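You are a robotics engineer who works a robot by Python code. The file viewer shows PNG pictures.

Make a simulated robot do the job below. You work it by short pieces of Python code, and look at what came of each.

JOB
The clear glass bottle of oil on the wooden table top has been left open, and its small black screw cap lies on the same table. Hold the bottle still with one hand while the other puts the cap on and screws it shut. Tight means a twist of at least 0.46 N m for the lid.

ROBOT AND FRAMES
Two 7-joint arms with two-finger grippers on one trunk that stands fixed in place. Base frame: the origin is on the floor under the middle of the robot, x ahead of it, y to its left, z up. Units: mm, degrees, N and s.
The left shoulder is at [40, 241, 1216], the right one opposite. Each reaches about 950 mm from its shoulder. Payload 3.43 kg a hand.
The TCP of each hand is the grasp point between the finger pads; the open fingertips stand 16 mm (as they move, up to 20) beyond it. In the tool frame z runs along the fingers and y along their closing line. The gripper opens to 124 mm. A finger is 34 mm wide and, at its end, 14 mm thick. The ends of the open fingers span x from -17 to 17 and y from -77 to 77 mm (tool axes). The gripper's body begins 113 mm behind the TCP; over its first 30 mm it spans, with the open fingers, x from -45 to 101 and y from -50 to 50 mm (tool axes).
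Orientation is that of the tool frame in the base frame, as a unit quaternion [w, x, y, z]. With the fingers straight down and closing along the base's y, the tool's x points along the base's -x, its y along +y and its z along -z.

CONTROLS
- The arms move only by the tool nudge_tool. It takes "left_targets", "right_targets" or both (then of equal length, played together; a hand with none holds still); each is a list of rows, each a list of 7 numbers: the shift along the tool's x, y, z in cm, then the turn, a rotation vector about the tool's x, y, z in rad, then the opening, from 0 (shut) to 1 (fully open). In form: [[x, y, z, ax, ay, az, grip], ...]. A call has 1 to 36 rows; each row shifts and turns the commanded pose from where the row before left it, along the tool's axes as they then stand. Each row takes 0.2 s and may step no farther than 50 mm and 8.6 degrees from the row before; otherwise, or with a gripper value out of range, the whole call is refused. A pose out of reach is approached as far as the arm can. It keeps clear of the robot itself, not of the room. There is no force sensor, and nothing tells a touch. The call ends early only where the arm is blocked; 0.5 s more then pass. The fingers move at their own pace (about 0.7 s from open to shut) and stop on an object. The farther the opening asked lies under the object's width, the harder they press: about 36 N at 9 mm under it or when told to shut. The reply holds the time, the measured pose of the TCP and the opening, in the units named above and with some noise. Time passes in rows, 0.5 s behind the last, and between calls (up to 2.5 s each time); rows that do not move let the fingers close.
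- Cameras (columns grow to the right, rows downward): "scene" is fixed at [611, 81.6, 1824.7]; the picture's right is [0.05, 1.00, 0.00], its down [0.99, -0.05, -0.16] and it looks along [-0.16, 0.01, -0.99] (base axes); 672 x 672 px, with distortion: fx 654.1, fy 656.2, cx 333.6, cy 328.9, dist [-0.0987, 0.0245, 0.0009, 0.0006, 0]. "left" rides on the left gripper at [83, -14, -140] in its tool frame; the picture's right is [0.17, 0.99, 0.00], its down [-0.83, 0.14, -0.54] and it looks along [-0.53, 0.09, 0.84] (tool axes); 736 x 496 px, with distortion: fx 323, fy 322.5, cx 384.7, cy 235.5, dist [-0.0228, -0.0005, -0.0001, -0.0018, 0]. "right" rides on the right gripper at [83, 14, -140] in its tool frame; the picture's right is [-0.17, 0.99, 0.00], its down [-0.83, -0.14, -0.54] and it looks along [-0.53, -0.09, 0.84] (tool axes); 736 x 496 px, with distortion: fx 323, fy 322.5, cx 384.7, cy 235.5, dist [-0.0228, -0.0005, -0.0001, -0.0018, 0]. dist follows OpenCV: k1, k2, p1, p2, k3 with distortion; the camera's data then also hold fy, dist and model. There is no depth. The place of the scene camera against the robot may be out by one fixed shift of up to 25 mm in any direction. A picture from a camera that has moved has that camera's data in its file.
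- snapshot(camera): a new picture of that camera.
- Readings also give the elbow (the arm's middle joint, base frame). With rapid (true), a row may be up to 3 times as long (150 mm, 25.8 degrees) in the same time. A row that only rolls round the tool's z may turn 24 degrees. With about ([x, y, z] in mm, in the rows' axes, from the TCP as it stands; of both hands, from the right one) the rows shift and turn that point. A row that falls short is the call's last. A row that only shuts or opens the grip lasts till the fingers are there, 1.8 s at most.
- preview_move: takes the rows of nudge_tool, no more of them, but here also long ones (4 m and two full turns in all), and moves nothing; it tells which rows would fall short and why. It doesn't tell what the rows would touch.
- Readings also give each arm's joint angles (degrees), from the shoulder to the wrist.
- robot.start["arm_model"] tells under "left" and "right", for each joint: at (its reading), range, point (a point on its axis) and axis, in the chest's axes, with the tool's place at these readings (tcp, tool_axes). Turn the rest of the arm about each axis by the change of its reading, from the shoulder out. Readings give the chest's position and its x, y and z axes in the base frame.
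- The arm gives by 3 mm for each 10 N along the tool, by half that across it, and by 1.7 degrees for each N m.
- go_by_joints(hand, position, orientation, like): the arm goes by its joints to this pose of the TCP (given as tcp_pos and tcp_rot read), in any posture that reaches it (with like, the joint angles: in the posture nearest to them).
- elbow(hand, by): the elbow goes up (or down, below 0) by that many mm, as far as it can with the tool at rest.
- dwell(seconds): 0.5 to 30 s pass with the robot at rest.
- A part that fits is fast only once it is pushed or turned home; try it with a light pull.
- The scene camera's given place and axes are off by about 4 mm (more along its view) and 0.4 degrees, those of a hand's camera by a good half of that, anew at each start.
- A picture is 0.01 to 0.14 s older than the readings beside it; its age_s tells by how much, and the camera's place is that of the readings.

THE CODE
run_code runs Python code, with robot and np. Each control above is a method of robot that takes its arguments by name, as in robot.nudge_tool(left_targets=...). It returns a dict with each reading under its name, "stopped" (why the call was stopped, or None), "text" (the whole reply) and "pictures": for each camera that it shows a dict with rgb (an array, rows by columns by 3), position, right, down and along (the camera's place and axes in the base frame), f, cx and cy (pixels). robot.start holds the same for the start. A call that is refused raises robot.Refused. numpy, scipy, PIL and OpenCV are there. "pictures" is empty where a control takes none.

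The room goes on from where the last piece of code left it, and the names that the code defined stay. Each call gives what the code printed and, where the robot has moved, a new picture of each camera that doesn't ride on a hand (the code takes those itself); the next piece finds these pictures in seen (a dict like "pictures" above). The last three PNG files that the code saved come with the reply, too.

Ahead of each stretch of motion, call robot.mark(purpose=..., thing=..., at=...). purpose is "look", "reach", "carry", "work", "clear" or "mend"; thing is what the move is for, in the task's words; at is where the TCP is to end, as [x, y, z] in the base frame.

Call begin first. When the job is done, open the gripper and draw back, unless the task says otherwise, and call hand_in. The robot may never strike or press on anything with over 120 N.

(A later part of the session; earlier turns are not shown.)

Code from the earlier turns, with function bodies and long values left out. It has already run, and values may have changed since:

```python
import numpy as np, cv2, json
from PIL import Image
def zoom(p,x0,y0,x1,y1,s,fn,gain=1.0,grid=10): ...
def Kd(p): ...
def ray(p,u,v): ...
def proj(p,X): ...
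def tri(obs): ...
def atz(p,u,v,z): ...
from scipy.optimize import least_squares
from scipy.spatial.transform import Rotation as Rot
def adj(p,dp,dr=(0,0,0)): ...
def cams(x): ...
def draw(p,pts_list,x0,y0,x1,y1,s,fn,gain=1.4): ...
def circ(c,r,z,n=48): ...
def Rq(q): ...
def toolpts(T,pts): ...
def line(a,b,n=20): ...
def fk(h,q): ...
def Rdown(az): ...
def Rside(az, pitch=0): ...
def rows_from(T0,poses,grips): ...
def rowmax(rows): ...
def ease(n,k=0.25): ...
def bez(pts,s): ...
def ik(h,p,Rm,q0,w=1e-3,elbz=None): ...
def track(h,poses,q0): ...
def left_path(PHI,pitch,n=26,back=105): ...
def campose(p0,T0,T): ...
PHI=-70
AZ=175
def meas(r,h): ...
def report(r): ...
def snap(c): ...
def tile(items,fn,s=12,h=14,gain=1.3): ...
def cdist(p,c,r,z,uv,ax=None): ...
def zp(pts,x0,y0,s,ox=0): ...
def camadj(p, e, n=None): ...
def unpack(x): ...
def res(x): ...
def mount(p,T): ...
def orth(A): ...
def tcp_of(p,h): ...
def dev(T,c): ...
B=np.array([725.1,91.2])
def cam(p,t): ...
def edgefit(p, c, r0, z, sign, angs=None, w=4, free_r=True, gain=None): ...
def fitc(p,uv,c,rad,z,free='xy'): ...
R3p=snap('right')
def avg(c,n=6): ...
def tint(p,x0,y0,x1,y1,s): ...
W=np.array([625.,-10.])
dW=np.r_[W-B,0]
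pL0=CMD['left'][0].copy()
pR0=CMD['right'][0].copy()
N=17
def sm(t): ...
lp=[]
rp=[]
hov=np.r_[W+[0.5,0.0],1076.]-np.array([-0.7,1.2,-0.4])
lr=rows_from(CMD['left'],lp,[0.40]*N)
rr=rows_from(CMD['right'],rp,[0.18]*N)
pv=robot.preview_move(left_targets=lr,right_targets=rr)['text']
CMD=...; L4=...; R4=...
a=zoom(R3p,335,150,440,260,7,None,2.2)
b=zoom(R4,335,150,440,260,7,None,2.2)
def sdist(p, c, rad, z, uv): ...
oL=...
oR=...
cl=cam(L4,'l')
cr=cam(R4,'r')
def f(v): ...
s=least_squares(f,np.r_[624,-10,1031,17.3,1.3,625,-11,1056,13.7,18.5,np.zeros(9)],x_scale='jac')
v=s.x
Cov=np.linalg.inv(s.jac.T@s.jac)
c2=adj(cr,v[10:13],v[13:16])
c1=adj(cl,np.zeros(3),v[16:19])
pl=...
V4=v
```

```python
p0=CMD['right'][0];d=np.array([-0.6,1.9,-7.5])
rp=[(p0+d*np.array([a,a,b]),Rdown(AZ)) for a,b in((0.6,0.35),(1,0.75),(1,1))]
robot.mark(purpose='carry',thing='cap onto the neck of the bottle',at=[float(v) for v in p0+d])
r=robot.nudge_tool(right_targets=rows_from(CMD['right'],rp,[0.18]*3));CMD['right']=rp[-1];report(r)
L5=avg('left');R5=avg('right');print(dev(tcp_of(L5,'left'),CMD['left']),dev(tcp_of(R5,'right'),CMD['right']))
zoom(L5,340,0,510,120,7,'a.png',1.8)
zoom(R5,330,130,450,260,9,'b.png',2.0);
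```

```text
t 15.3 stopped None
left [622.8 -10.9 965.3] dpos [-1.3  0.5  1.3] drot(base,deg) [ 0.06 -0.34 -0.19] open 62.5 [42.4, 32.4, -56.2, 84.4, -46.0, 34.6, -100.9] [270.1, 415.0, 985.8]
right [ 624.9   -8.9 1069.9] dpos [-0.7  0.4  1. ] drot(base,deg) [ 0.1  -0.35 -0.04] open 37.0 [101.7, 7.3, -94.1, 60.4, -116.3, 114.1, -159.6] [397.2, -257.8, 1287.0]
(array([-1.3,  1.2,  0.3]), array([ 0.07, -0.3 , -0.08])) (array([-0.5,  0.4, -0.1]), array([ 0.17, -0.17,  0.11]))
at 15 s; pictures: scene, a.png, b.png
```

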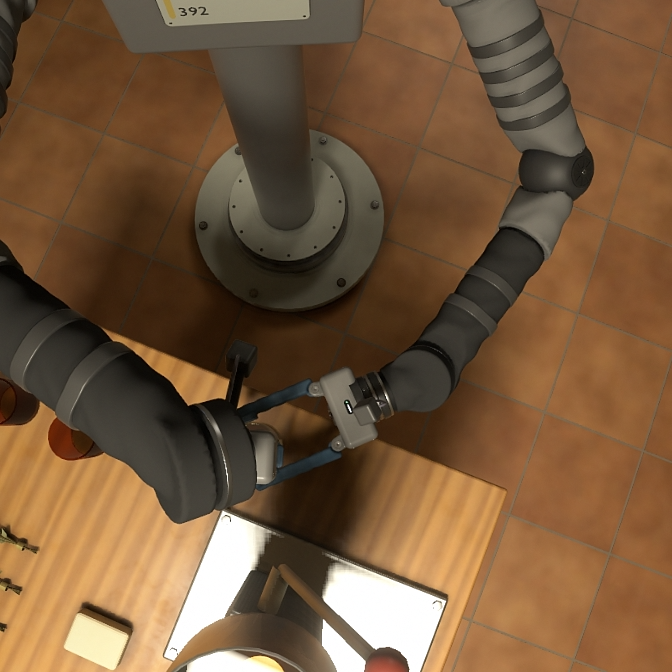

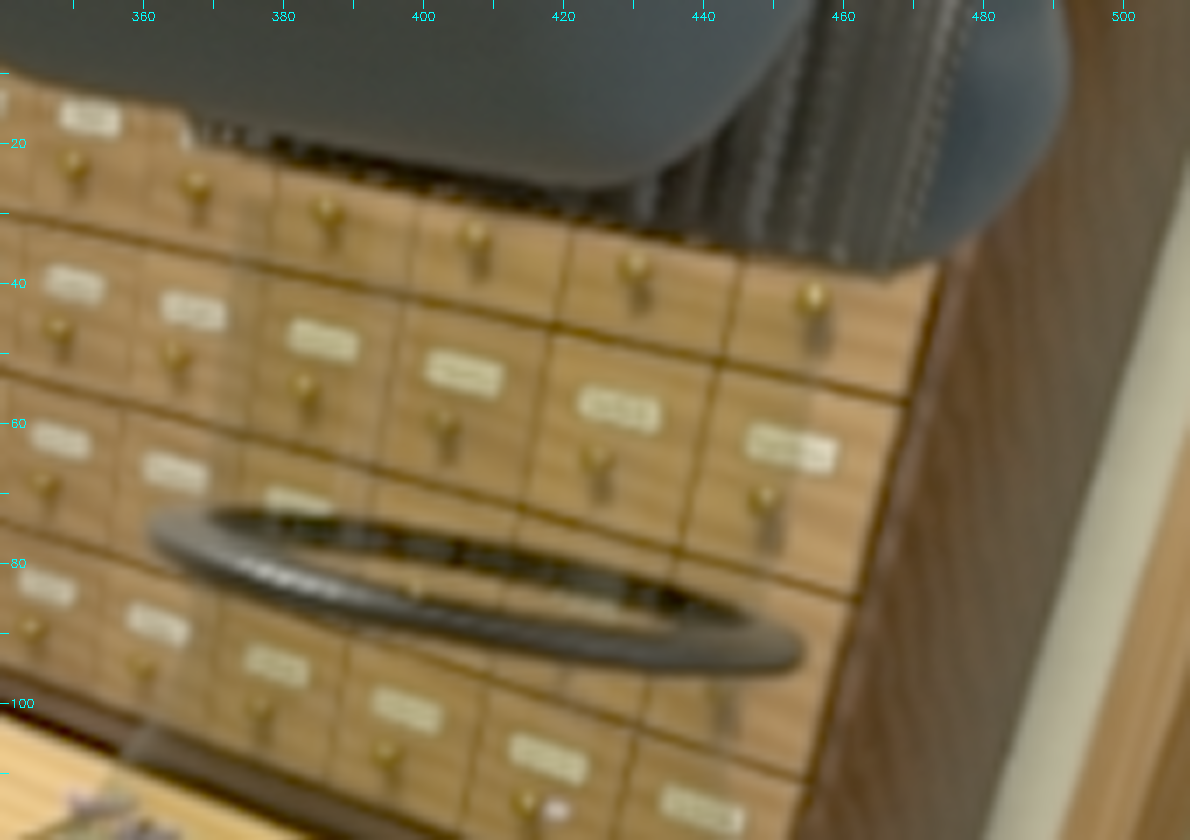

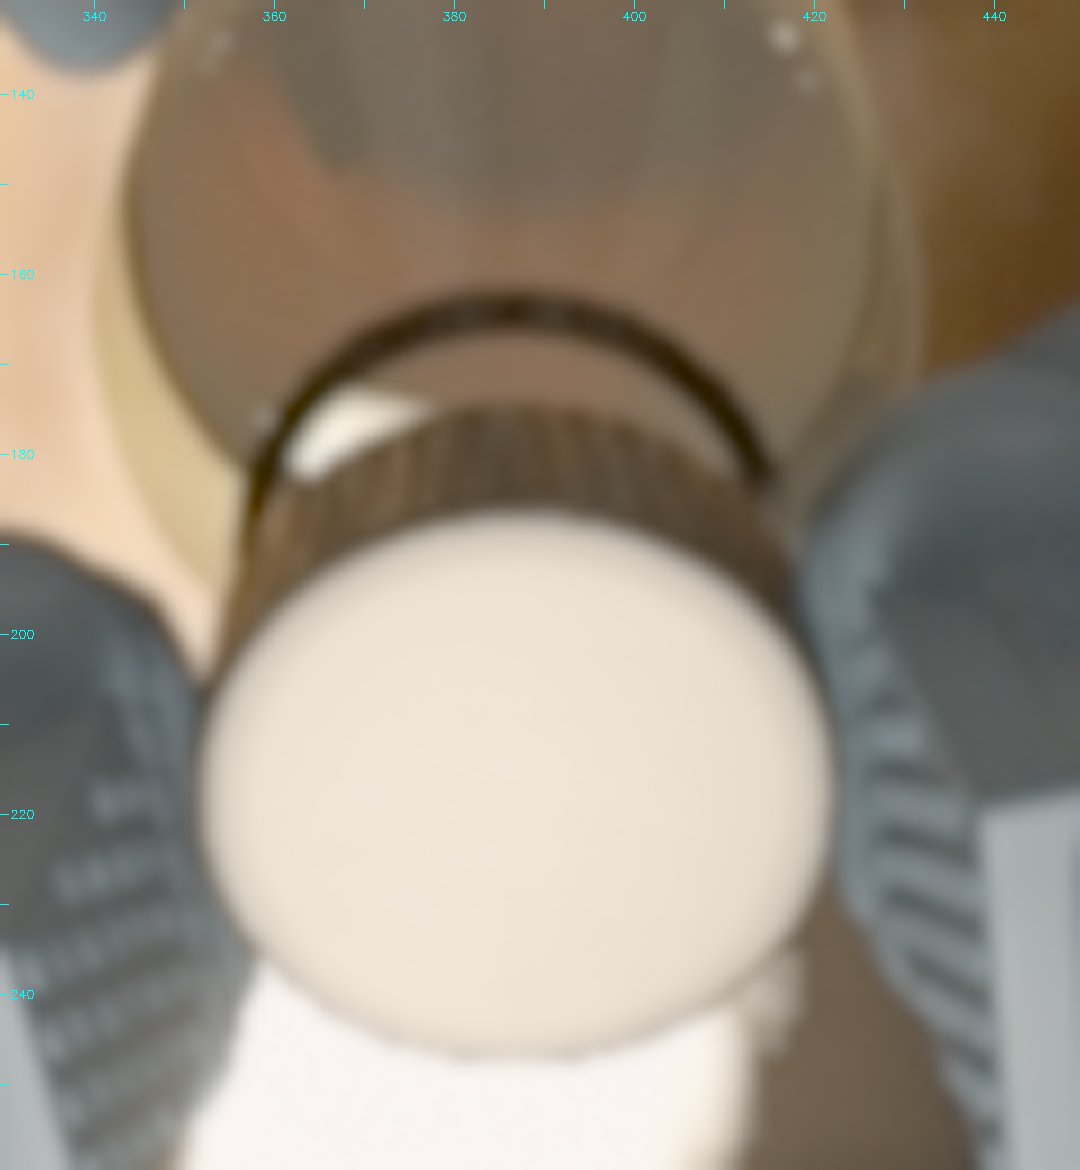

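```python
oL['capbot']=zp([(190,146),(912,268),(400,192),(600,226),(750,252)],340,0,7)
oR['ringmid']=zp([(258,500),(290,420),(370,348),(440,320),(510,311),(590,322),(660,352),(730,420),(762,475)],330,130,9)
cl=cam(L5,'l');cr=cam(R5,'r')
s=least_squares(f,V4-np.eye(19)[7]*7.5,x_scale='jac');v=s.x
Cov=np.linalg.inv(s.jac.T@s.jac)
print(v,s.cost);print(s.fun.round(1))
for i,j in((0,5),(1,6),(2,7)): print(round(v[i]-v[j],2),round(np.sqrt(Cov[i,i]+Cov[j,j]-2*Cov[i,j]),2))
V5=v;print(r['text'])
```

```text
[ 623.149   -8.191 1031.02    17.612    0.942  622.957   -7.92  1049.262   14.804   18.645   -1.815    0.522   -0.845   -0.       0.       0.
    0.      -0.004    0.001] 13.463219159736912
[ 0.5 -0.6 -1.6 -0.6  0.9  1.4  0.1  0.1 -0.6  0.   0.3  1.1  2.2  1.1  0.2 -0.1 -0.5  0.5  0.4  0.2  0.1  0.   0.1 -0.4  0.1  0.2 -0.7  0.4  0.
  0.5  0.8  0.4 -0.8 -0.4 -0.4 -1.  -1.  -0.4  0.9 -1.2  0.3 -0.6 -0.   0.1  0.   0.1 -1.3  0.3  1.6  0.4]
0.19 0.36
-0.27 0.23
-18.24 0.22
clock: 15.3
left_tcp_pos: [622.8, -10.9, 965.3]
left_tcp_rot: [0.405, 0.577, -0.408, 0.58]
left_opening: 62.5
left_joint angles: [42.4, 32.4, -56.2, 84.4, -46.0, 34.6, -100.9]
left_elbow: [270.1, 415.0, 985.8]
right_tcp_pos: [624.9, -8.9, 1069.9]
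right_tcp_rot: [0.003, 0.044, 0.999, 0.001]
right_opening: 37.0
right_joint angles: [101.7, 7.3, -94.1, 60.4, -116.3, 114.1, -159.6]
right_elbow: [397.2, -257.8, 1287.0]
right joints allow a turn about the tool's z of: [350.0, -10.0]
chest position: [0.9, -0.3, 1214.6]
chest axes: [[1.0, 0.0, -0.0001], [0.0, 1.0, 0.0], [0.0001, 0.0, 1.0]]
at 15 s; pictures: none, as the robot has not moved
```

```python
p0=CMD['right'][0];d=np.array([0.2,-0.3,-8.0])
rp=[(p0+d*np.array([a,a,b]),Rdown(AZ)) for a,b in((1,0.2),(1,0.45),(1,0.75),(1,1))]
robot.mark(purpose='carry',thing='cap onto the neck of the bottle',at=[float(v) for v in p0+d])
r=robot.nudge_tool(right_targets=rows_from(CMD['right'],rp,[0.18]*4));CMD['right']=rp[-1];report(r)
L6=avg('left');R6=avg('right');print(dev(tcp_of(L6,'left'),CMD['left']),dev(tcp_of(R6,'right'),CMD['right']))
zoom(L6,340,0,510,120,7,'a.png',1.8)
zoom(R6,330,130,450,260,9,'b.png',2.0);
```

```text
t 16.7 stopped None
left [622.8 -10.9 965.3] dpos [-1.3  0.5  1.3] drot(base,deg) [ 0.06 -0.34  0.04] open 62.5 [42.4, 32.4, -56.2, 84.4, -46.0, 34.6, -100.9] [270.1, 415.0, 985.8]
right [ 625.2   -9.5 1060.7] dpos [-0.6  0.1 -0.2] drot(base,deg) [ 0.1  -0.35 -0.04] open 37.0 [101.0, 7.5, -94.2, 60.9, -116.5, 113.3, -159.0] [400.6, -256.0, 1282.1]
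(array([-1.3,  1.2,  0.3]), array([ 0.07, -0.3 , -0.09])) (array([-1.2, -0.5, -0.1]), array([ 0.2 , -0.29,  0.16]))
at 17 s; pictures: scene, a.png, b.png
```

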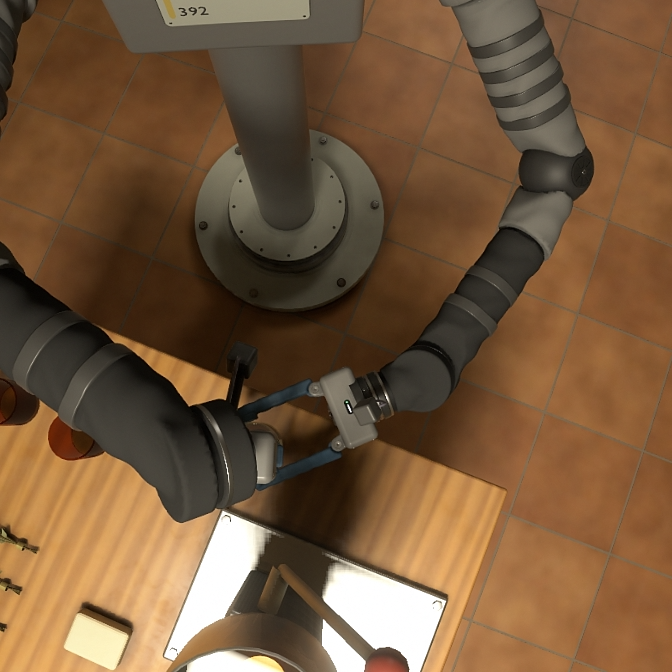

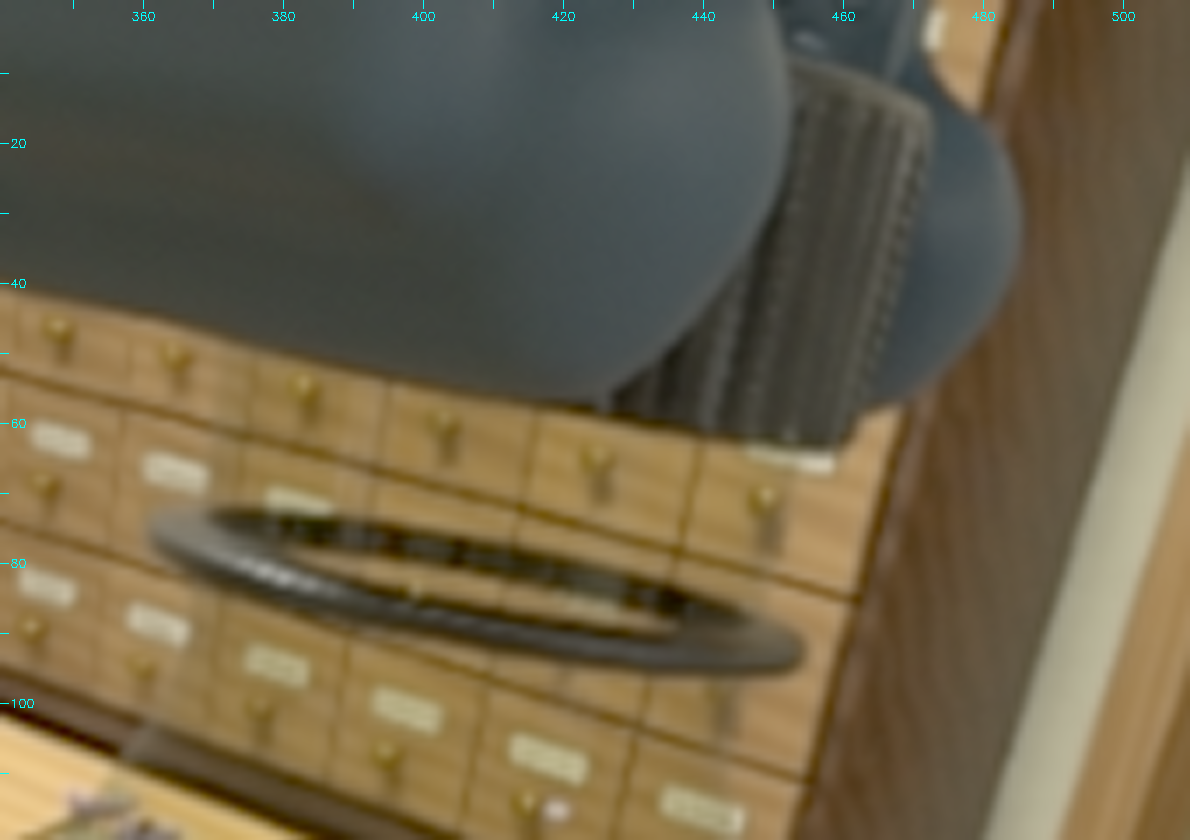

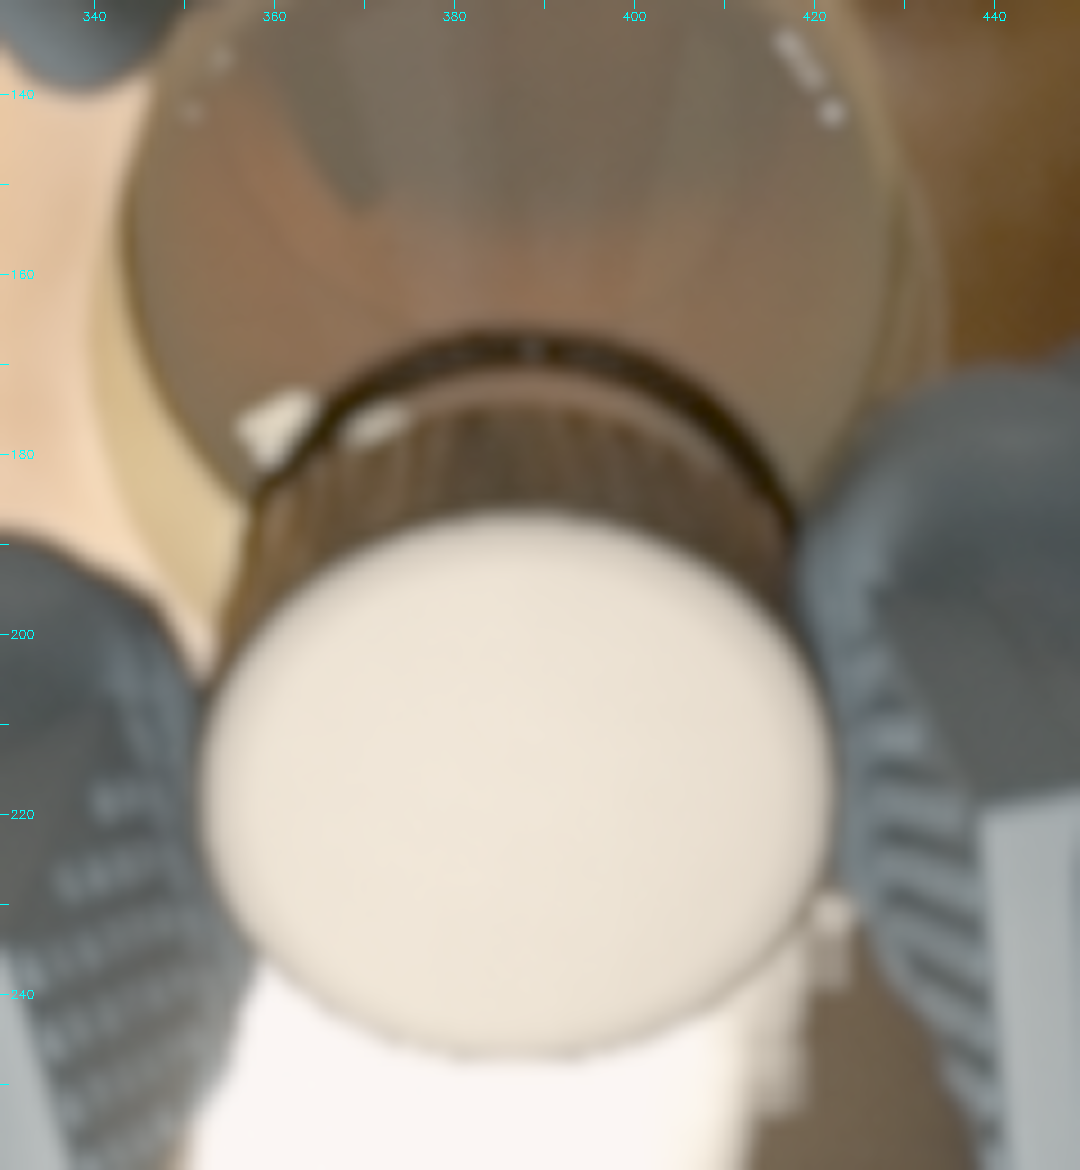

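```python
def capz(p,u0=452):
    # height of the cap's bottom right corner over the ring, from the left picture
    g=p['rgb'].astype(float)[:,:,0];return g
p0=CMD['right'][0];d=np.array([0,0,-5.0])
rp=[(p0+d*b,Rdown(AZ)) for b in(0.35,0.7,1)]
robot.mark(purpose='carry',thing='cap onto the neck of the bottle',at=[float(v) for v in p0+d])
r=robot.nudge_tool(right_targets=rows_from(CMD['right'],rp,[0.18]*3));CMD['right']=rp[-1];report(r)
L7=avg('left');R7=avg('right');print(dev(tcp_of(L7,'left'),CMD['left']),dev(tcp_of(R7,'right'),CMD['right']))
zoom(L7,340,0,510,120,7,'a.png',1.8)
zoom(R7,330,130,450,260,9,'b.png',2.0);
```

```text
t 17.6 stopped None
left [622.9 -11.  965.4] dpos [-1.2  0.4  1.4] drot(base,deg) [-0.01 -0.29 -0.12] open 62.5 [42.4, 32.3, -56.1, 84.3, -46.0, 34.7, -100.9] [270.3, 414.3, 986.6]
right [ 625.2   -9.3 1058.7] dpos [-0.6  0.3  2.8] drot(base,deg) [ 0.21 -0.35 -0.04] open 37.0 [100.7, 7.5, -94.1, 61.0, -116.5, 113.0, -158.8] [401.2, -259.9, 1278.7]
(array([-1.3,  1. ,  0.3]), array([ 0.03, -0.29, -0.09])) (array([-1. ,  0.9,  1.9]), array([ 0.26, -0.16,  0.06]))
at 18 s; pictures: scene, a.png, b.png
```

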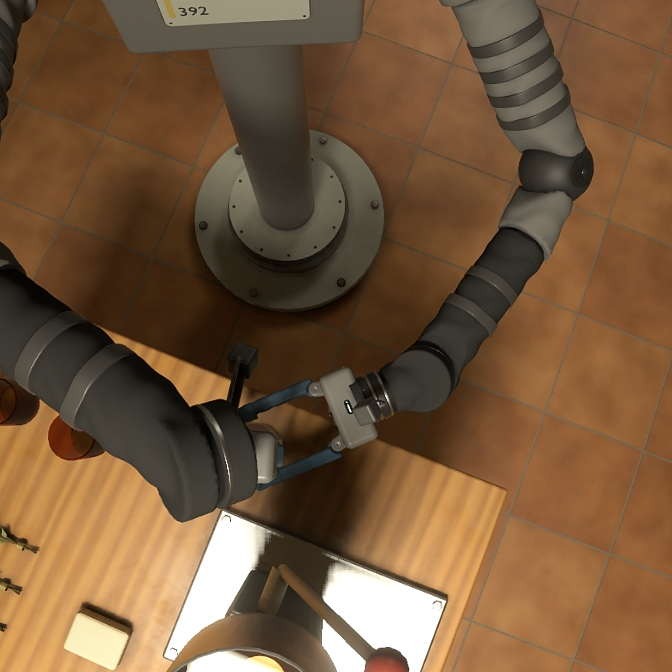

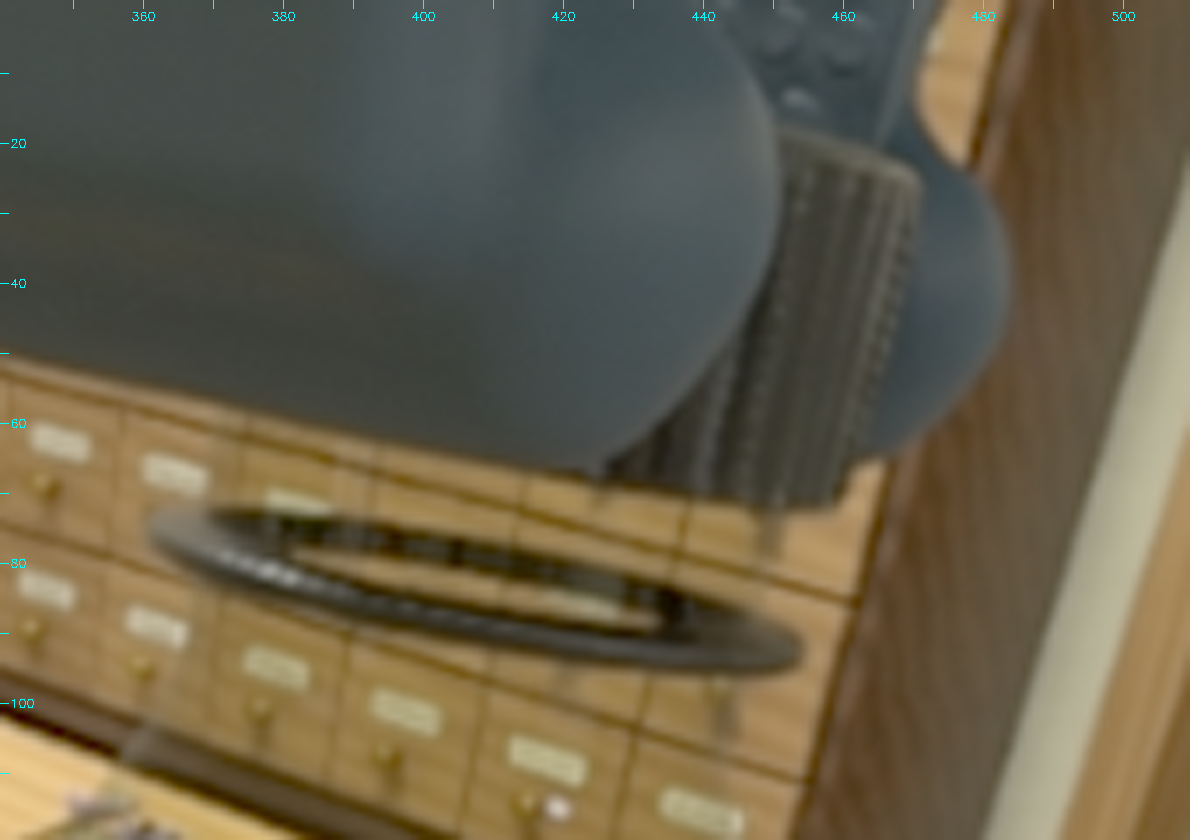

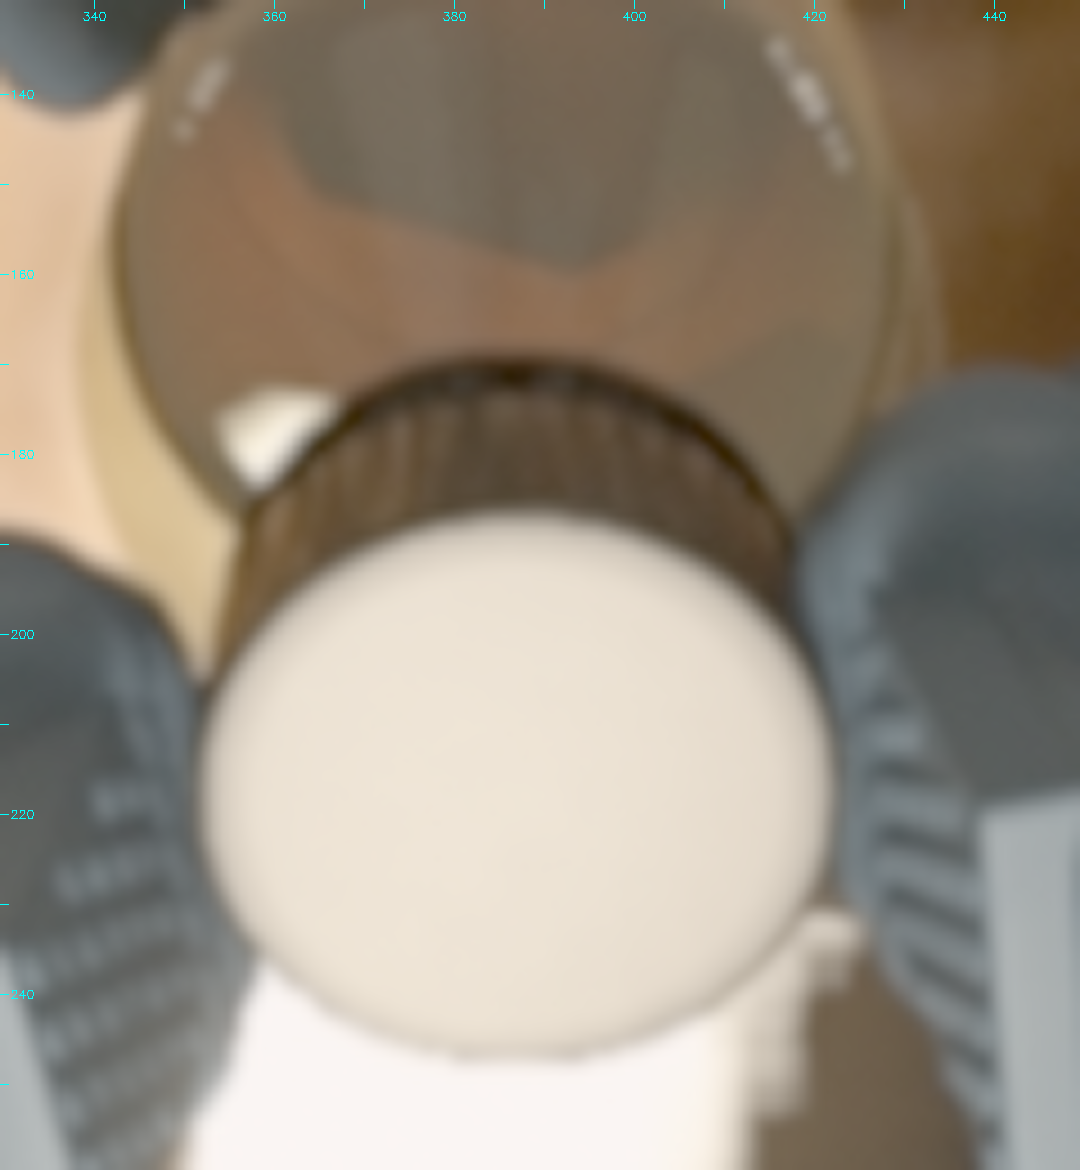

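```python
AZc=AZ
def turn_rows(steps,dz_per_turn,g):
    global AZc
    p=CMD['right'][0].copy();az=AZc;rp=[]
    for s_ in steps:
        az-=s_;p=p+[0,0,-dz_per_turn*s_/360];rp.append((p.copy(),Rdown(az)))
    rows=rows_from(CMD['right'],rp,[g]*len(rp))
    rows=[[0.0 if abs(v)<1e-9 else v for v in row] for row in rows]
    return rp,rows,az
steps=[8,14,18,20,20,20,20,20,18,14,8]
rp,rows,az=turn_rows(steps,2.5,0.18)
print(robot.preview_move(right_targets=turn_rows([20]*17,2.5,0.18)[1])['text'])
robot.mark(purpose='work',thing='cap: screw it shut while the left hand holds the bottle',at=[float(v) for v in rp[-1][0]])
try:
    r=robot.nudge_tool(right_targets=rows)
except robot.Refused as ex:
    print('refused',ex)
    rp,rows,az=turn_rows([4.5]+[8.5]*20+[5.5],2.5,0.18)
    r=robot.nudge_tool(right_targets=rows)
CMD['right']=rp[-1];AZc=az;report(r)
L8=avg('left');R8=avg('right');print(dev(tcp_of(L8,'left'),CMD['left']),dev(tcp_of(R8,'right'),CMD['right']))
zoom(L8,340,0,510,120,7,'a.png',1.8)
Image.fromarray(R8['rgb'].astype(np.uint8)).save('b.png')
```

```text
every row is in reach
t 20.5 stopped None
left [623.9 -10.8 965.2] dpos [-0.2  0.6  1.2] drot(base,deg) [ 0.09  0.13 -0.08] open 62.5 [42.8, 32.4, -56.5, 84.3, -46.0, 34.6, -100.2] [270.4, 418.1, 990.0]
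right [ 623.   -10.  1057.3] dpos [-2.8 -0.4  2.7] drot(base,deg) [ 0.01  0.23 -0.04] open 37.0 [92.4, 6.9, -78.4, 60.8, -138.7, 127.1, 13.8] [406.5, -255.6, 1236.7]
(array([0.2, 1.4, 0.3]), array([ 0.07,  0.24, -0.11])) (array([-2.4,  1.3,  1.9]), array([ 0.14,  0.23, -0.11]))
at 21 s; pictures: scene, a.png, b.png
```

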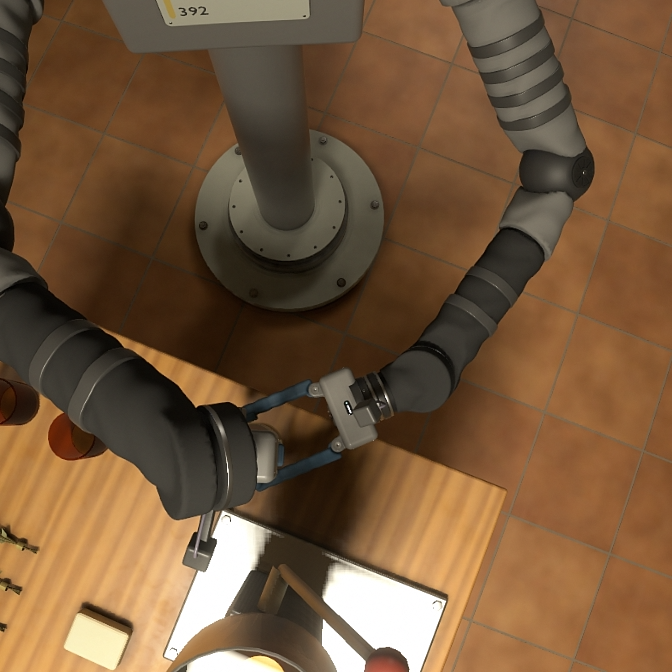

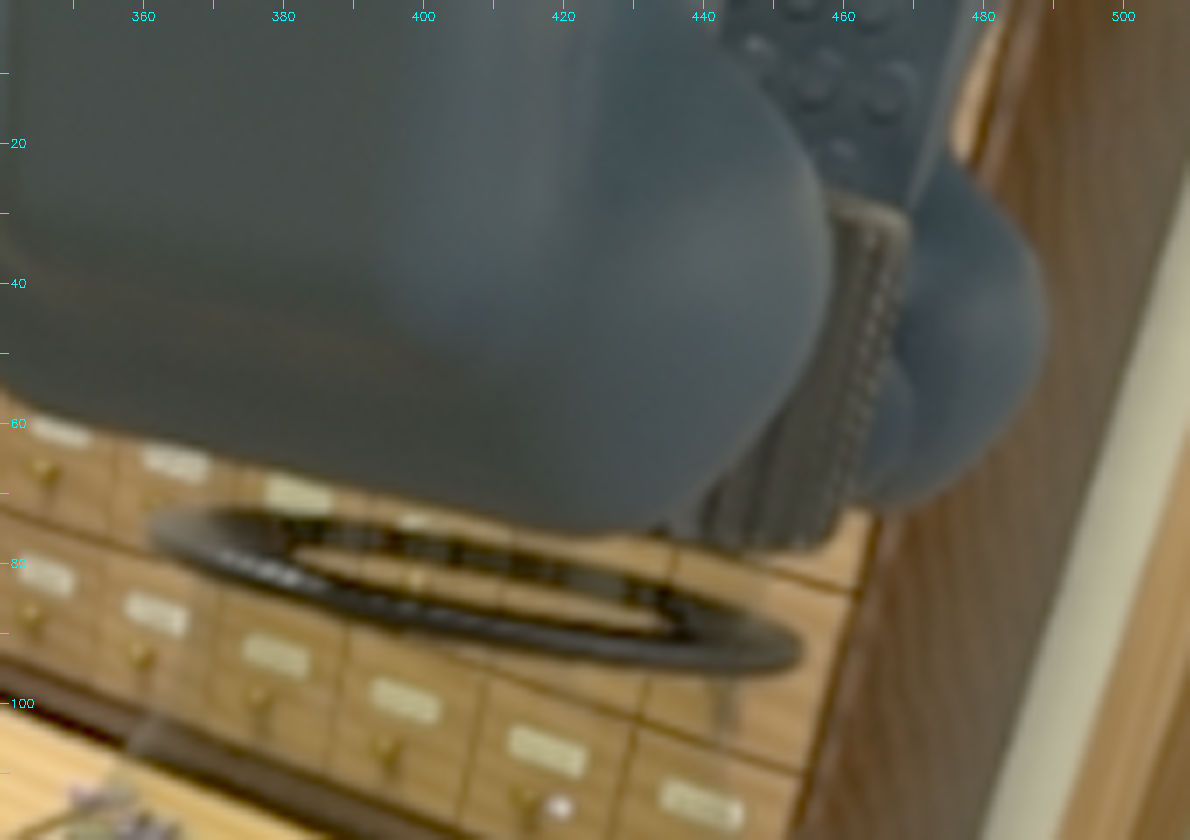

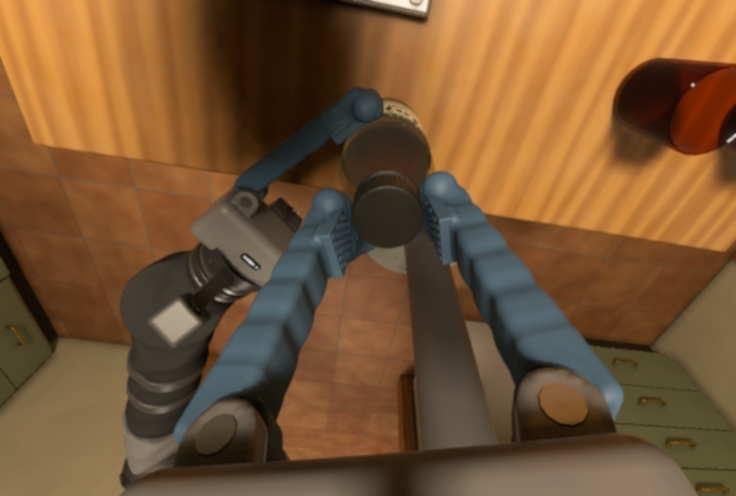

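```python
OFF=1.6
CEN=CMD['right'][0][:2]+OFF*Rdown(AZ)[:2,0]
def turn_rows(steps,dz_per_turn,g,blend=3):
    p0=CMD['right'][0].copy();az=AZc;rp=[];z=p0[2]
    e0=p0[:2]-(CEN-OFF*Rdown(az)[:2,0])
    for i,s_ in enumerate(steps):
        az-=s_;z-=dz_per_turn*s_/360
        rp.append((np.r_[CEN-OFF*Rdown(az)[:2,0]+e0*max(0,1-(i+1)/blend),z],Rdown(az)))
    rows=rows_from(CMD['right'],rp,[g]*len(rp))
    return rp,[[0.0 if abs(v)<1e-9 else v for v in row] for row in rows],az
def bgshift(a,b):
    # rotation of the left camera between two pictures from the far background (base axes, deg)
    A=cv2.cvtColor(a['rgb'].astype(np.uint8),cv2.COLOR_RGB2GRAY);Bm=cv2.cvtColor(b['rgb'].astype(np.uint8),cv2.COLOR_RGB2GRAY)
    m=np.zeros_like(A);m[10:250,560:730]=255;m[0:25,140:300]=255;m[20:80,316:330]=255
    p0=cv2.goodFeaturesToTrack(A,150,0.01,5,mask=m);p1,s_,_=cv2.calcOpticalFlowPyrLK(A,Bm,p0,None,winSize=(15,15))
    ok=s_[:,0]==1;r0=np.array([ray(a,*q[0])[1] for q in p0[ok]]);r1=np.array([ray(a,*q[0])[1] for q in p1[ok]])
    s=least_squares(lambda w:(Rot.from_rotvec(w).apply(r1)-r0).ravel()*323,np.zeros(3),loss='soft_l1',f_scale=0.2)
    return np.degrees(s.x).round(2)
def doturn(steps,dz,g=0.18):
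    global AZc,r
    rp,rows,az=turn_rows(steps,dz,g)
    robot.mark(purpose='work',thing='cap: screw it shut while the left hand holds the bottle',at=[float(v) for v in rp[-1][0]])
    try: r=robot.nudge_tool(right_targets=rows)
    except robot.Refused as ex:
        print('refused',ex);tot=sum(steps);n=int(np.ceil(tot/8.4))
        rp,rows,az=turn_rows([tot/n]*n,dz,g);r=robot.nudge_tool(right_targets=rows)
    CMD['right']=rp[-1];AZc=az;report(r);print([l for l in r['text'].split('\n') if 'allow' in l],'turned',AZ-AZc)
    a=avg('left');b=avg('right');print(dev(tcp_of(a,'left'),CMD['left']),dev(tcp_of(b,'right'),CMD['right']))
    print('left hand rot by background',bgshift(L6,a));return a,b
print(bgshift(L6,L7),bgshift(L6,L8))
L9,R9=doturn([8,14,18,18,16,10,6],3.3)
zoom(L9,340,0,510,120,7,'a.png',1.8);zoom(R9,330,130,450,260,8,'b.png',2.0);
```

```text
[-0.06  0.02 -0.  ] [ 0.05  0.46 -0.  ]
t 22.4 stopped None
left [624.4 -11.  964.6] dpos [0.3 0.4 0.6] drot(base,deg) [-0.03 -0.47 -1.36] open 62.5 [42.8, 32.0, -56.1, 83.2, -46.1, 36.9, -102.1] [274.0, 413.5, 989.6]
right [ 622.1   -7.2 1056.7] dpos [-2.2  0.7  2.9] drot(base,deg) [0.   0.   1.27] open 36.6 [91.0, 6.6, -75.9, 61.3, -142.4, 129.0, 101.5] [406.8, -253.1, 1229.5]
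["right joints allow a turn about the tool's z of: [80.0, -280.0]"] turned 270
(array([0.5, 0.3, 0.3]), array([ 0.05, -0.43, -1.33])) (array([-0.8,  1.7,  2. ]), array([ 0.05, -0.04,  1.38]))
left hand rot by background [-0.1  -0.14 -1.19]
at 22 s; pictures: scene, a.png, b.png
```

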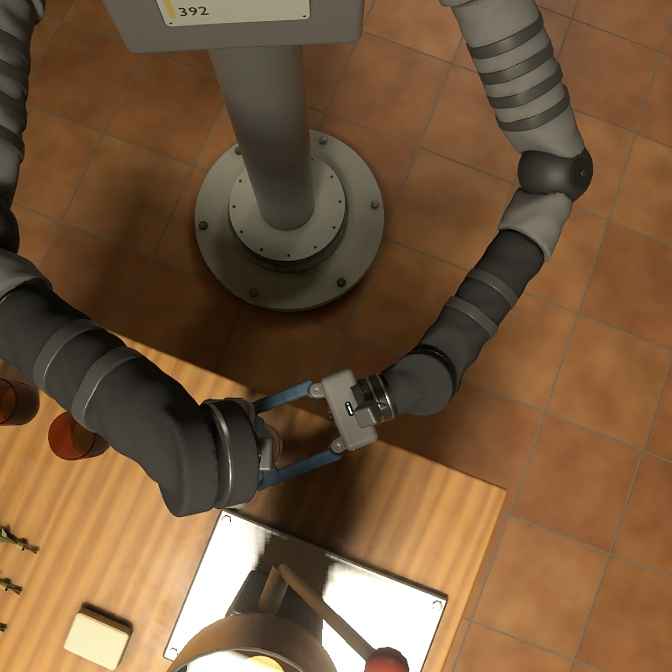

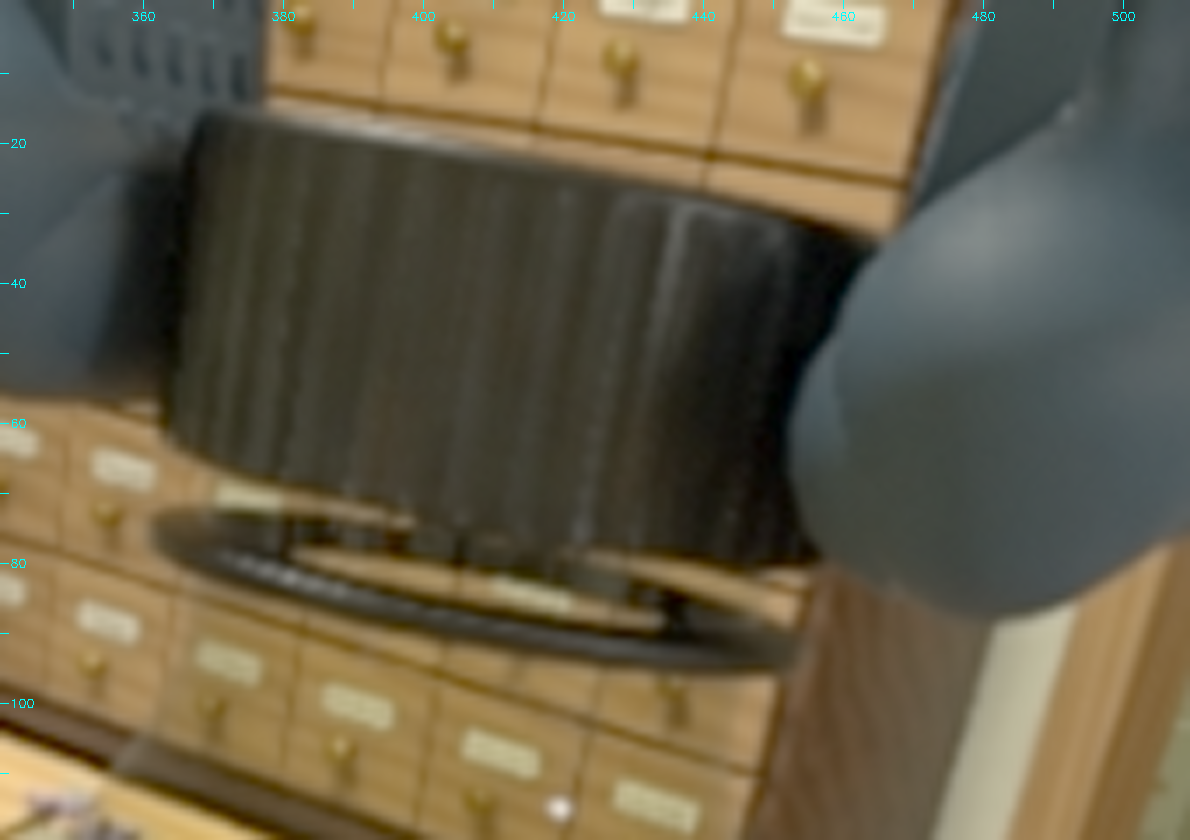

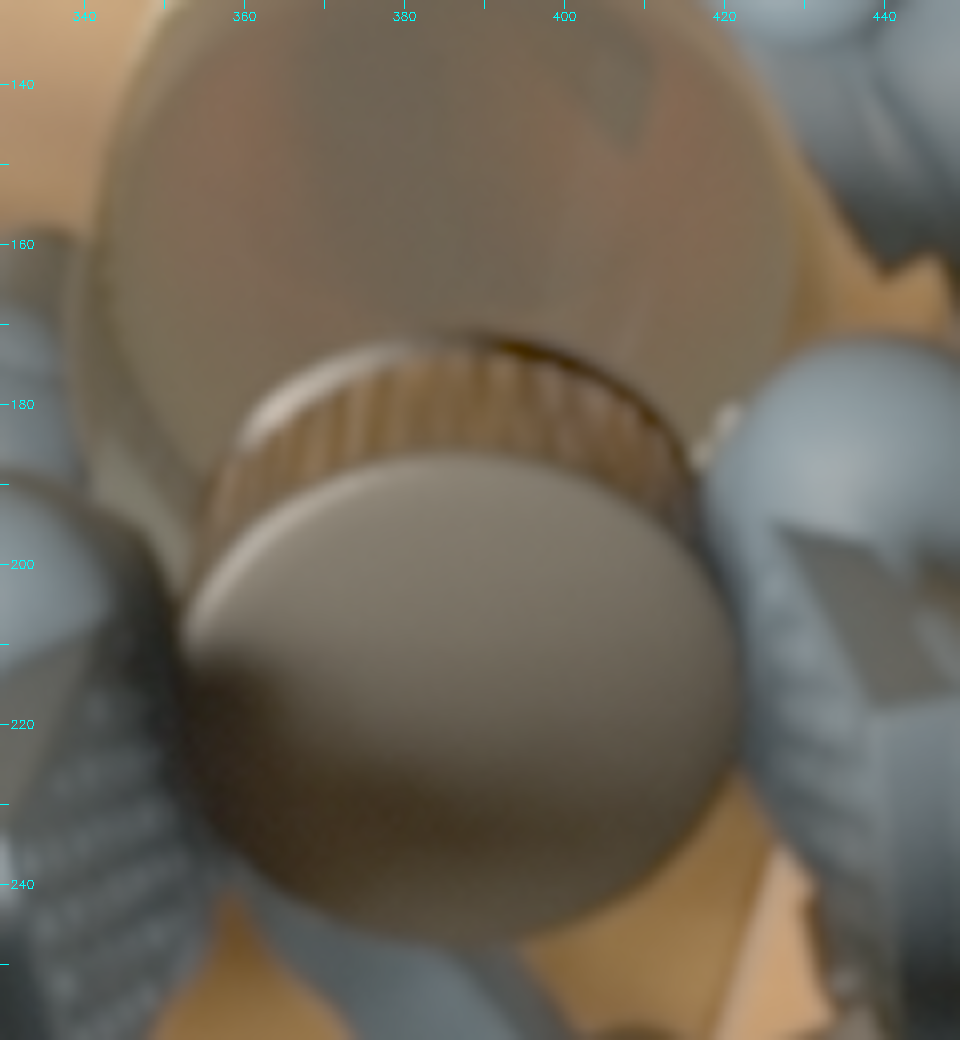

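```python
L10,R10=doturn([4,4,2],0.0)
a=zoom(L9,350,0,480,105,5.5,None,2.2);b=zoom(L10,350,0,480,105,5.5,None,2.2);Image.fromarray(np.hstack([a,b])).save('a.png')
a=zoom(R9,340,160,435,255,7,None,2.0);b=zoom(R10,340,160,435,255,7,None,2.0);Image.fromarray(np.hstack([a,b])).save('b.png')
```

```text
t 23.6 stopped None
left [624.  -11.5 964.7] dpos [-0.1 -0.1  0.7] drot(base,deg) [ 0.09 -0.16 -1.07] open 62.5 [42.9, 32.3, -56.4, 83.7, -46.2, 36.2, -101.3] [274.2, 417.6, 988.6]
right [ 622.4   -7.6 1056.7] dpos [-2.2  0.3  2.9] drot(base,deg) [0.09 0.07 1.6 ] open 36.6 [92.2, 6.9, -78.3, 61.1, -138.7, 126.8, 112.6] [407.0, -255.1, 1236.3]
["right joints allow a turn about the tool's z of: [70.0, -290.0]"] turned 280
(array([-1.6,  0.8,  0. ]), array([ 0.17, -0.17, -1.11])) (array([-1.9,  0.8,  0.9]), array([0.09, 0.04, 1.62]))
left hand rot by background [ 0.08  0.1  -0.98]
at 24 s; pictures: scene, a.png, b.png
```

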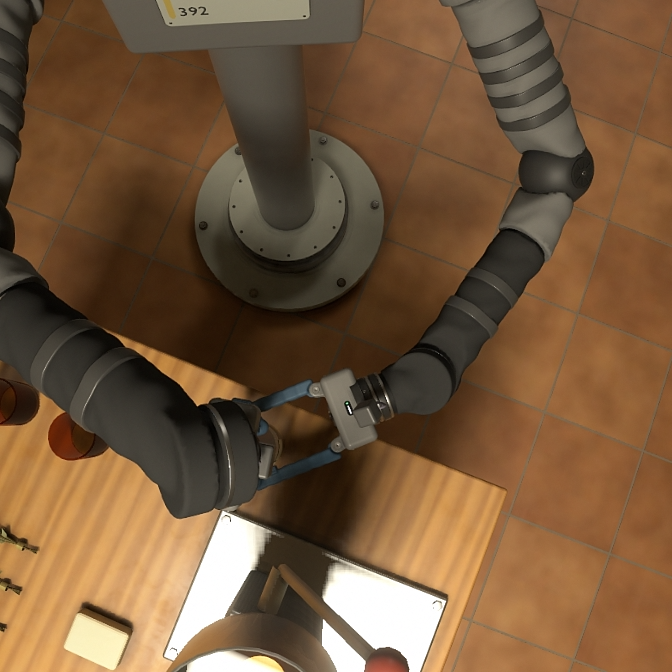

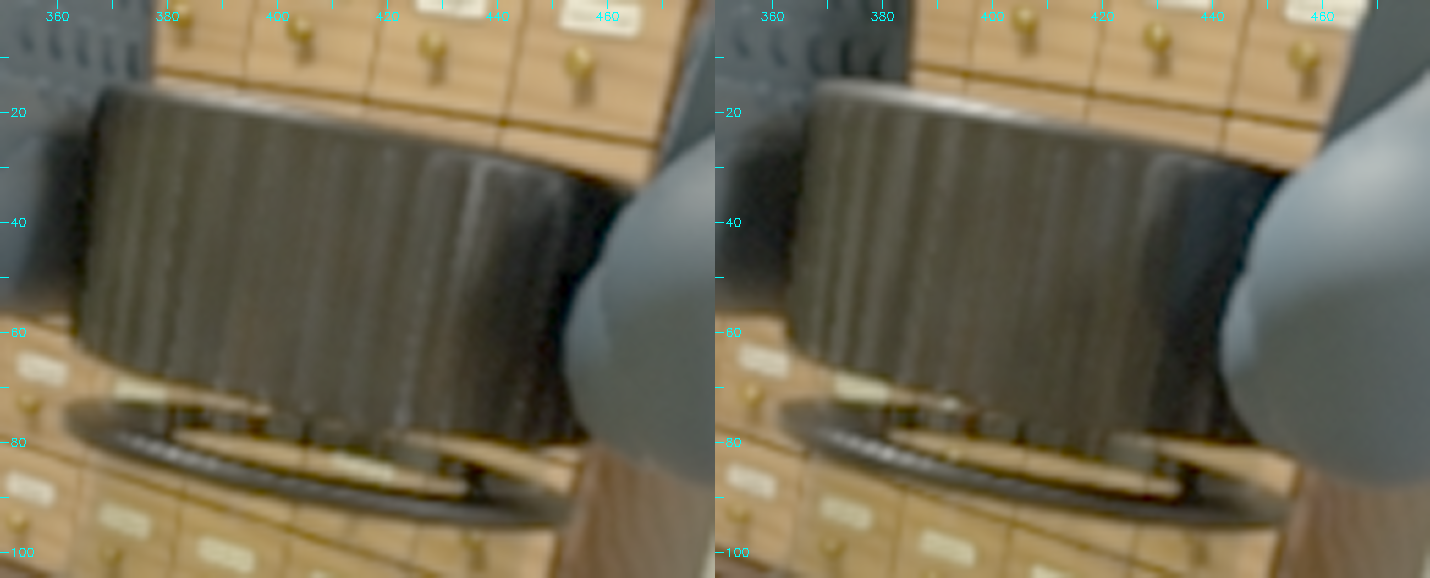

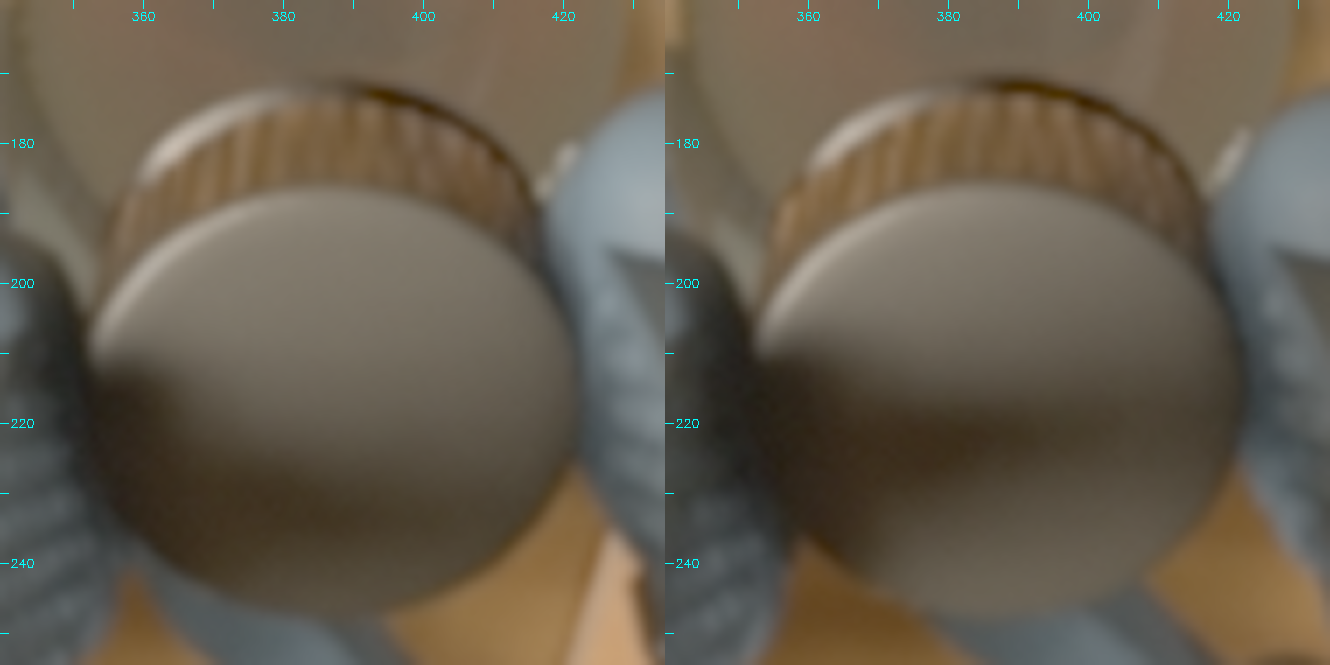

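```python
a=zoom(L6,300,230,440,385,3.3,None,1.8);b=zoom(L9,300,230,440,385,3.3,None,1.8);c=zoom(L10,300,230,440,385,3.3,None,1.8);Image.fromarray(np.hstack([a,b,c])).save('a.png')
pR0,RR=CMD['right'];pL0=CMD['left'][0].copy()
# let go and draw back
p1=pR0+[0,0,2.5];end=np.array([540.,-150.,1150.])
rp=[(p1,RR),(p1,RR)]+[(bez([p1,p1+[0,0,70],p1+[0,0,95],end],s),RR) for s in ease(8,0.3)]
gr=[0.18,0.55]+[0.55,0.6,0.7,0.8,0.9,1,1,1]
rr=rows_from(CMD['right'],rp,gr);rr=[[0.0 if abs(v)<1e-9 else v for v in row] for row in rr];print(rowmax(rr));print([p[0].round(0).tolist() for p in rp])
pv=robot.preview_move(right_targets=rr)['text'];print(pv)
if 'every row is in reach' in pv:
    robot.mark(purpose='clear',thing='cap',at=[float(v) for v in end])
    r=robot.nudge_tool(right_targets=rr);CMD['right']=rp[-1];report(r)
    L11=avg('left');R11=snap('right');print(bgshift(L6,L11))
    zoom(L11,340,0,510,120,7,'b.png',1.8);Image.fromarray(R11['rgb']).save('c.png')
```

```text
(np.float64(51.8), np.float64(0.0))
[[625.0, -8.0, 1056.0], [625.0, -8.0, 1056.0], [625.0, -8.0, 1064.0], [624.0, -8.0, 1084.0], [622.0, -13.0, 1111.0], [614.0, -26.0, 1130.0], [598.0, -52.0, 1142.0], [572.0, -96.0, 1149.0], [549.0, -135.0, 1150.0], [540.0, -150.0, 1150.0]]
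every row is in reach
Traceback (most recent call last):
  File "code28", line 12, in <module>
    r=robot.nudge_tool(right_targets=rr);CMD['right']=rp[-1];report(r)
Refused: row 8 steps farther than a row can; nothing moved
at 24 s; pictures: scene, a.png
```

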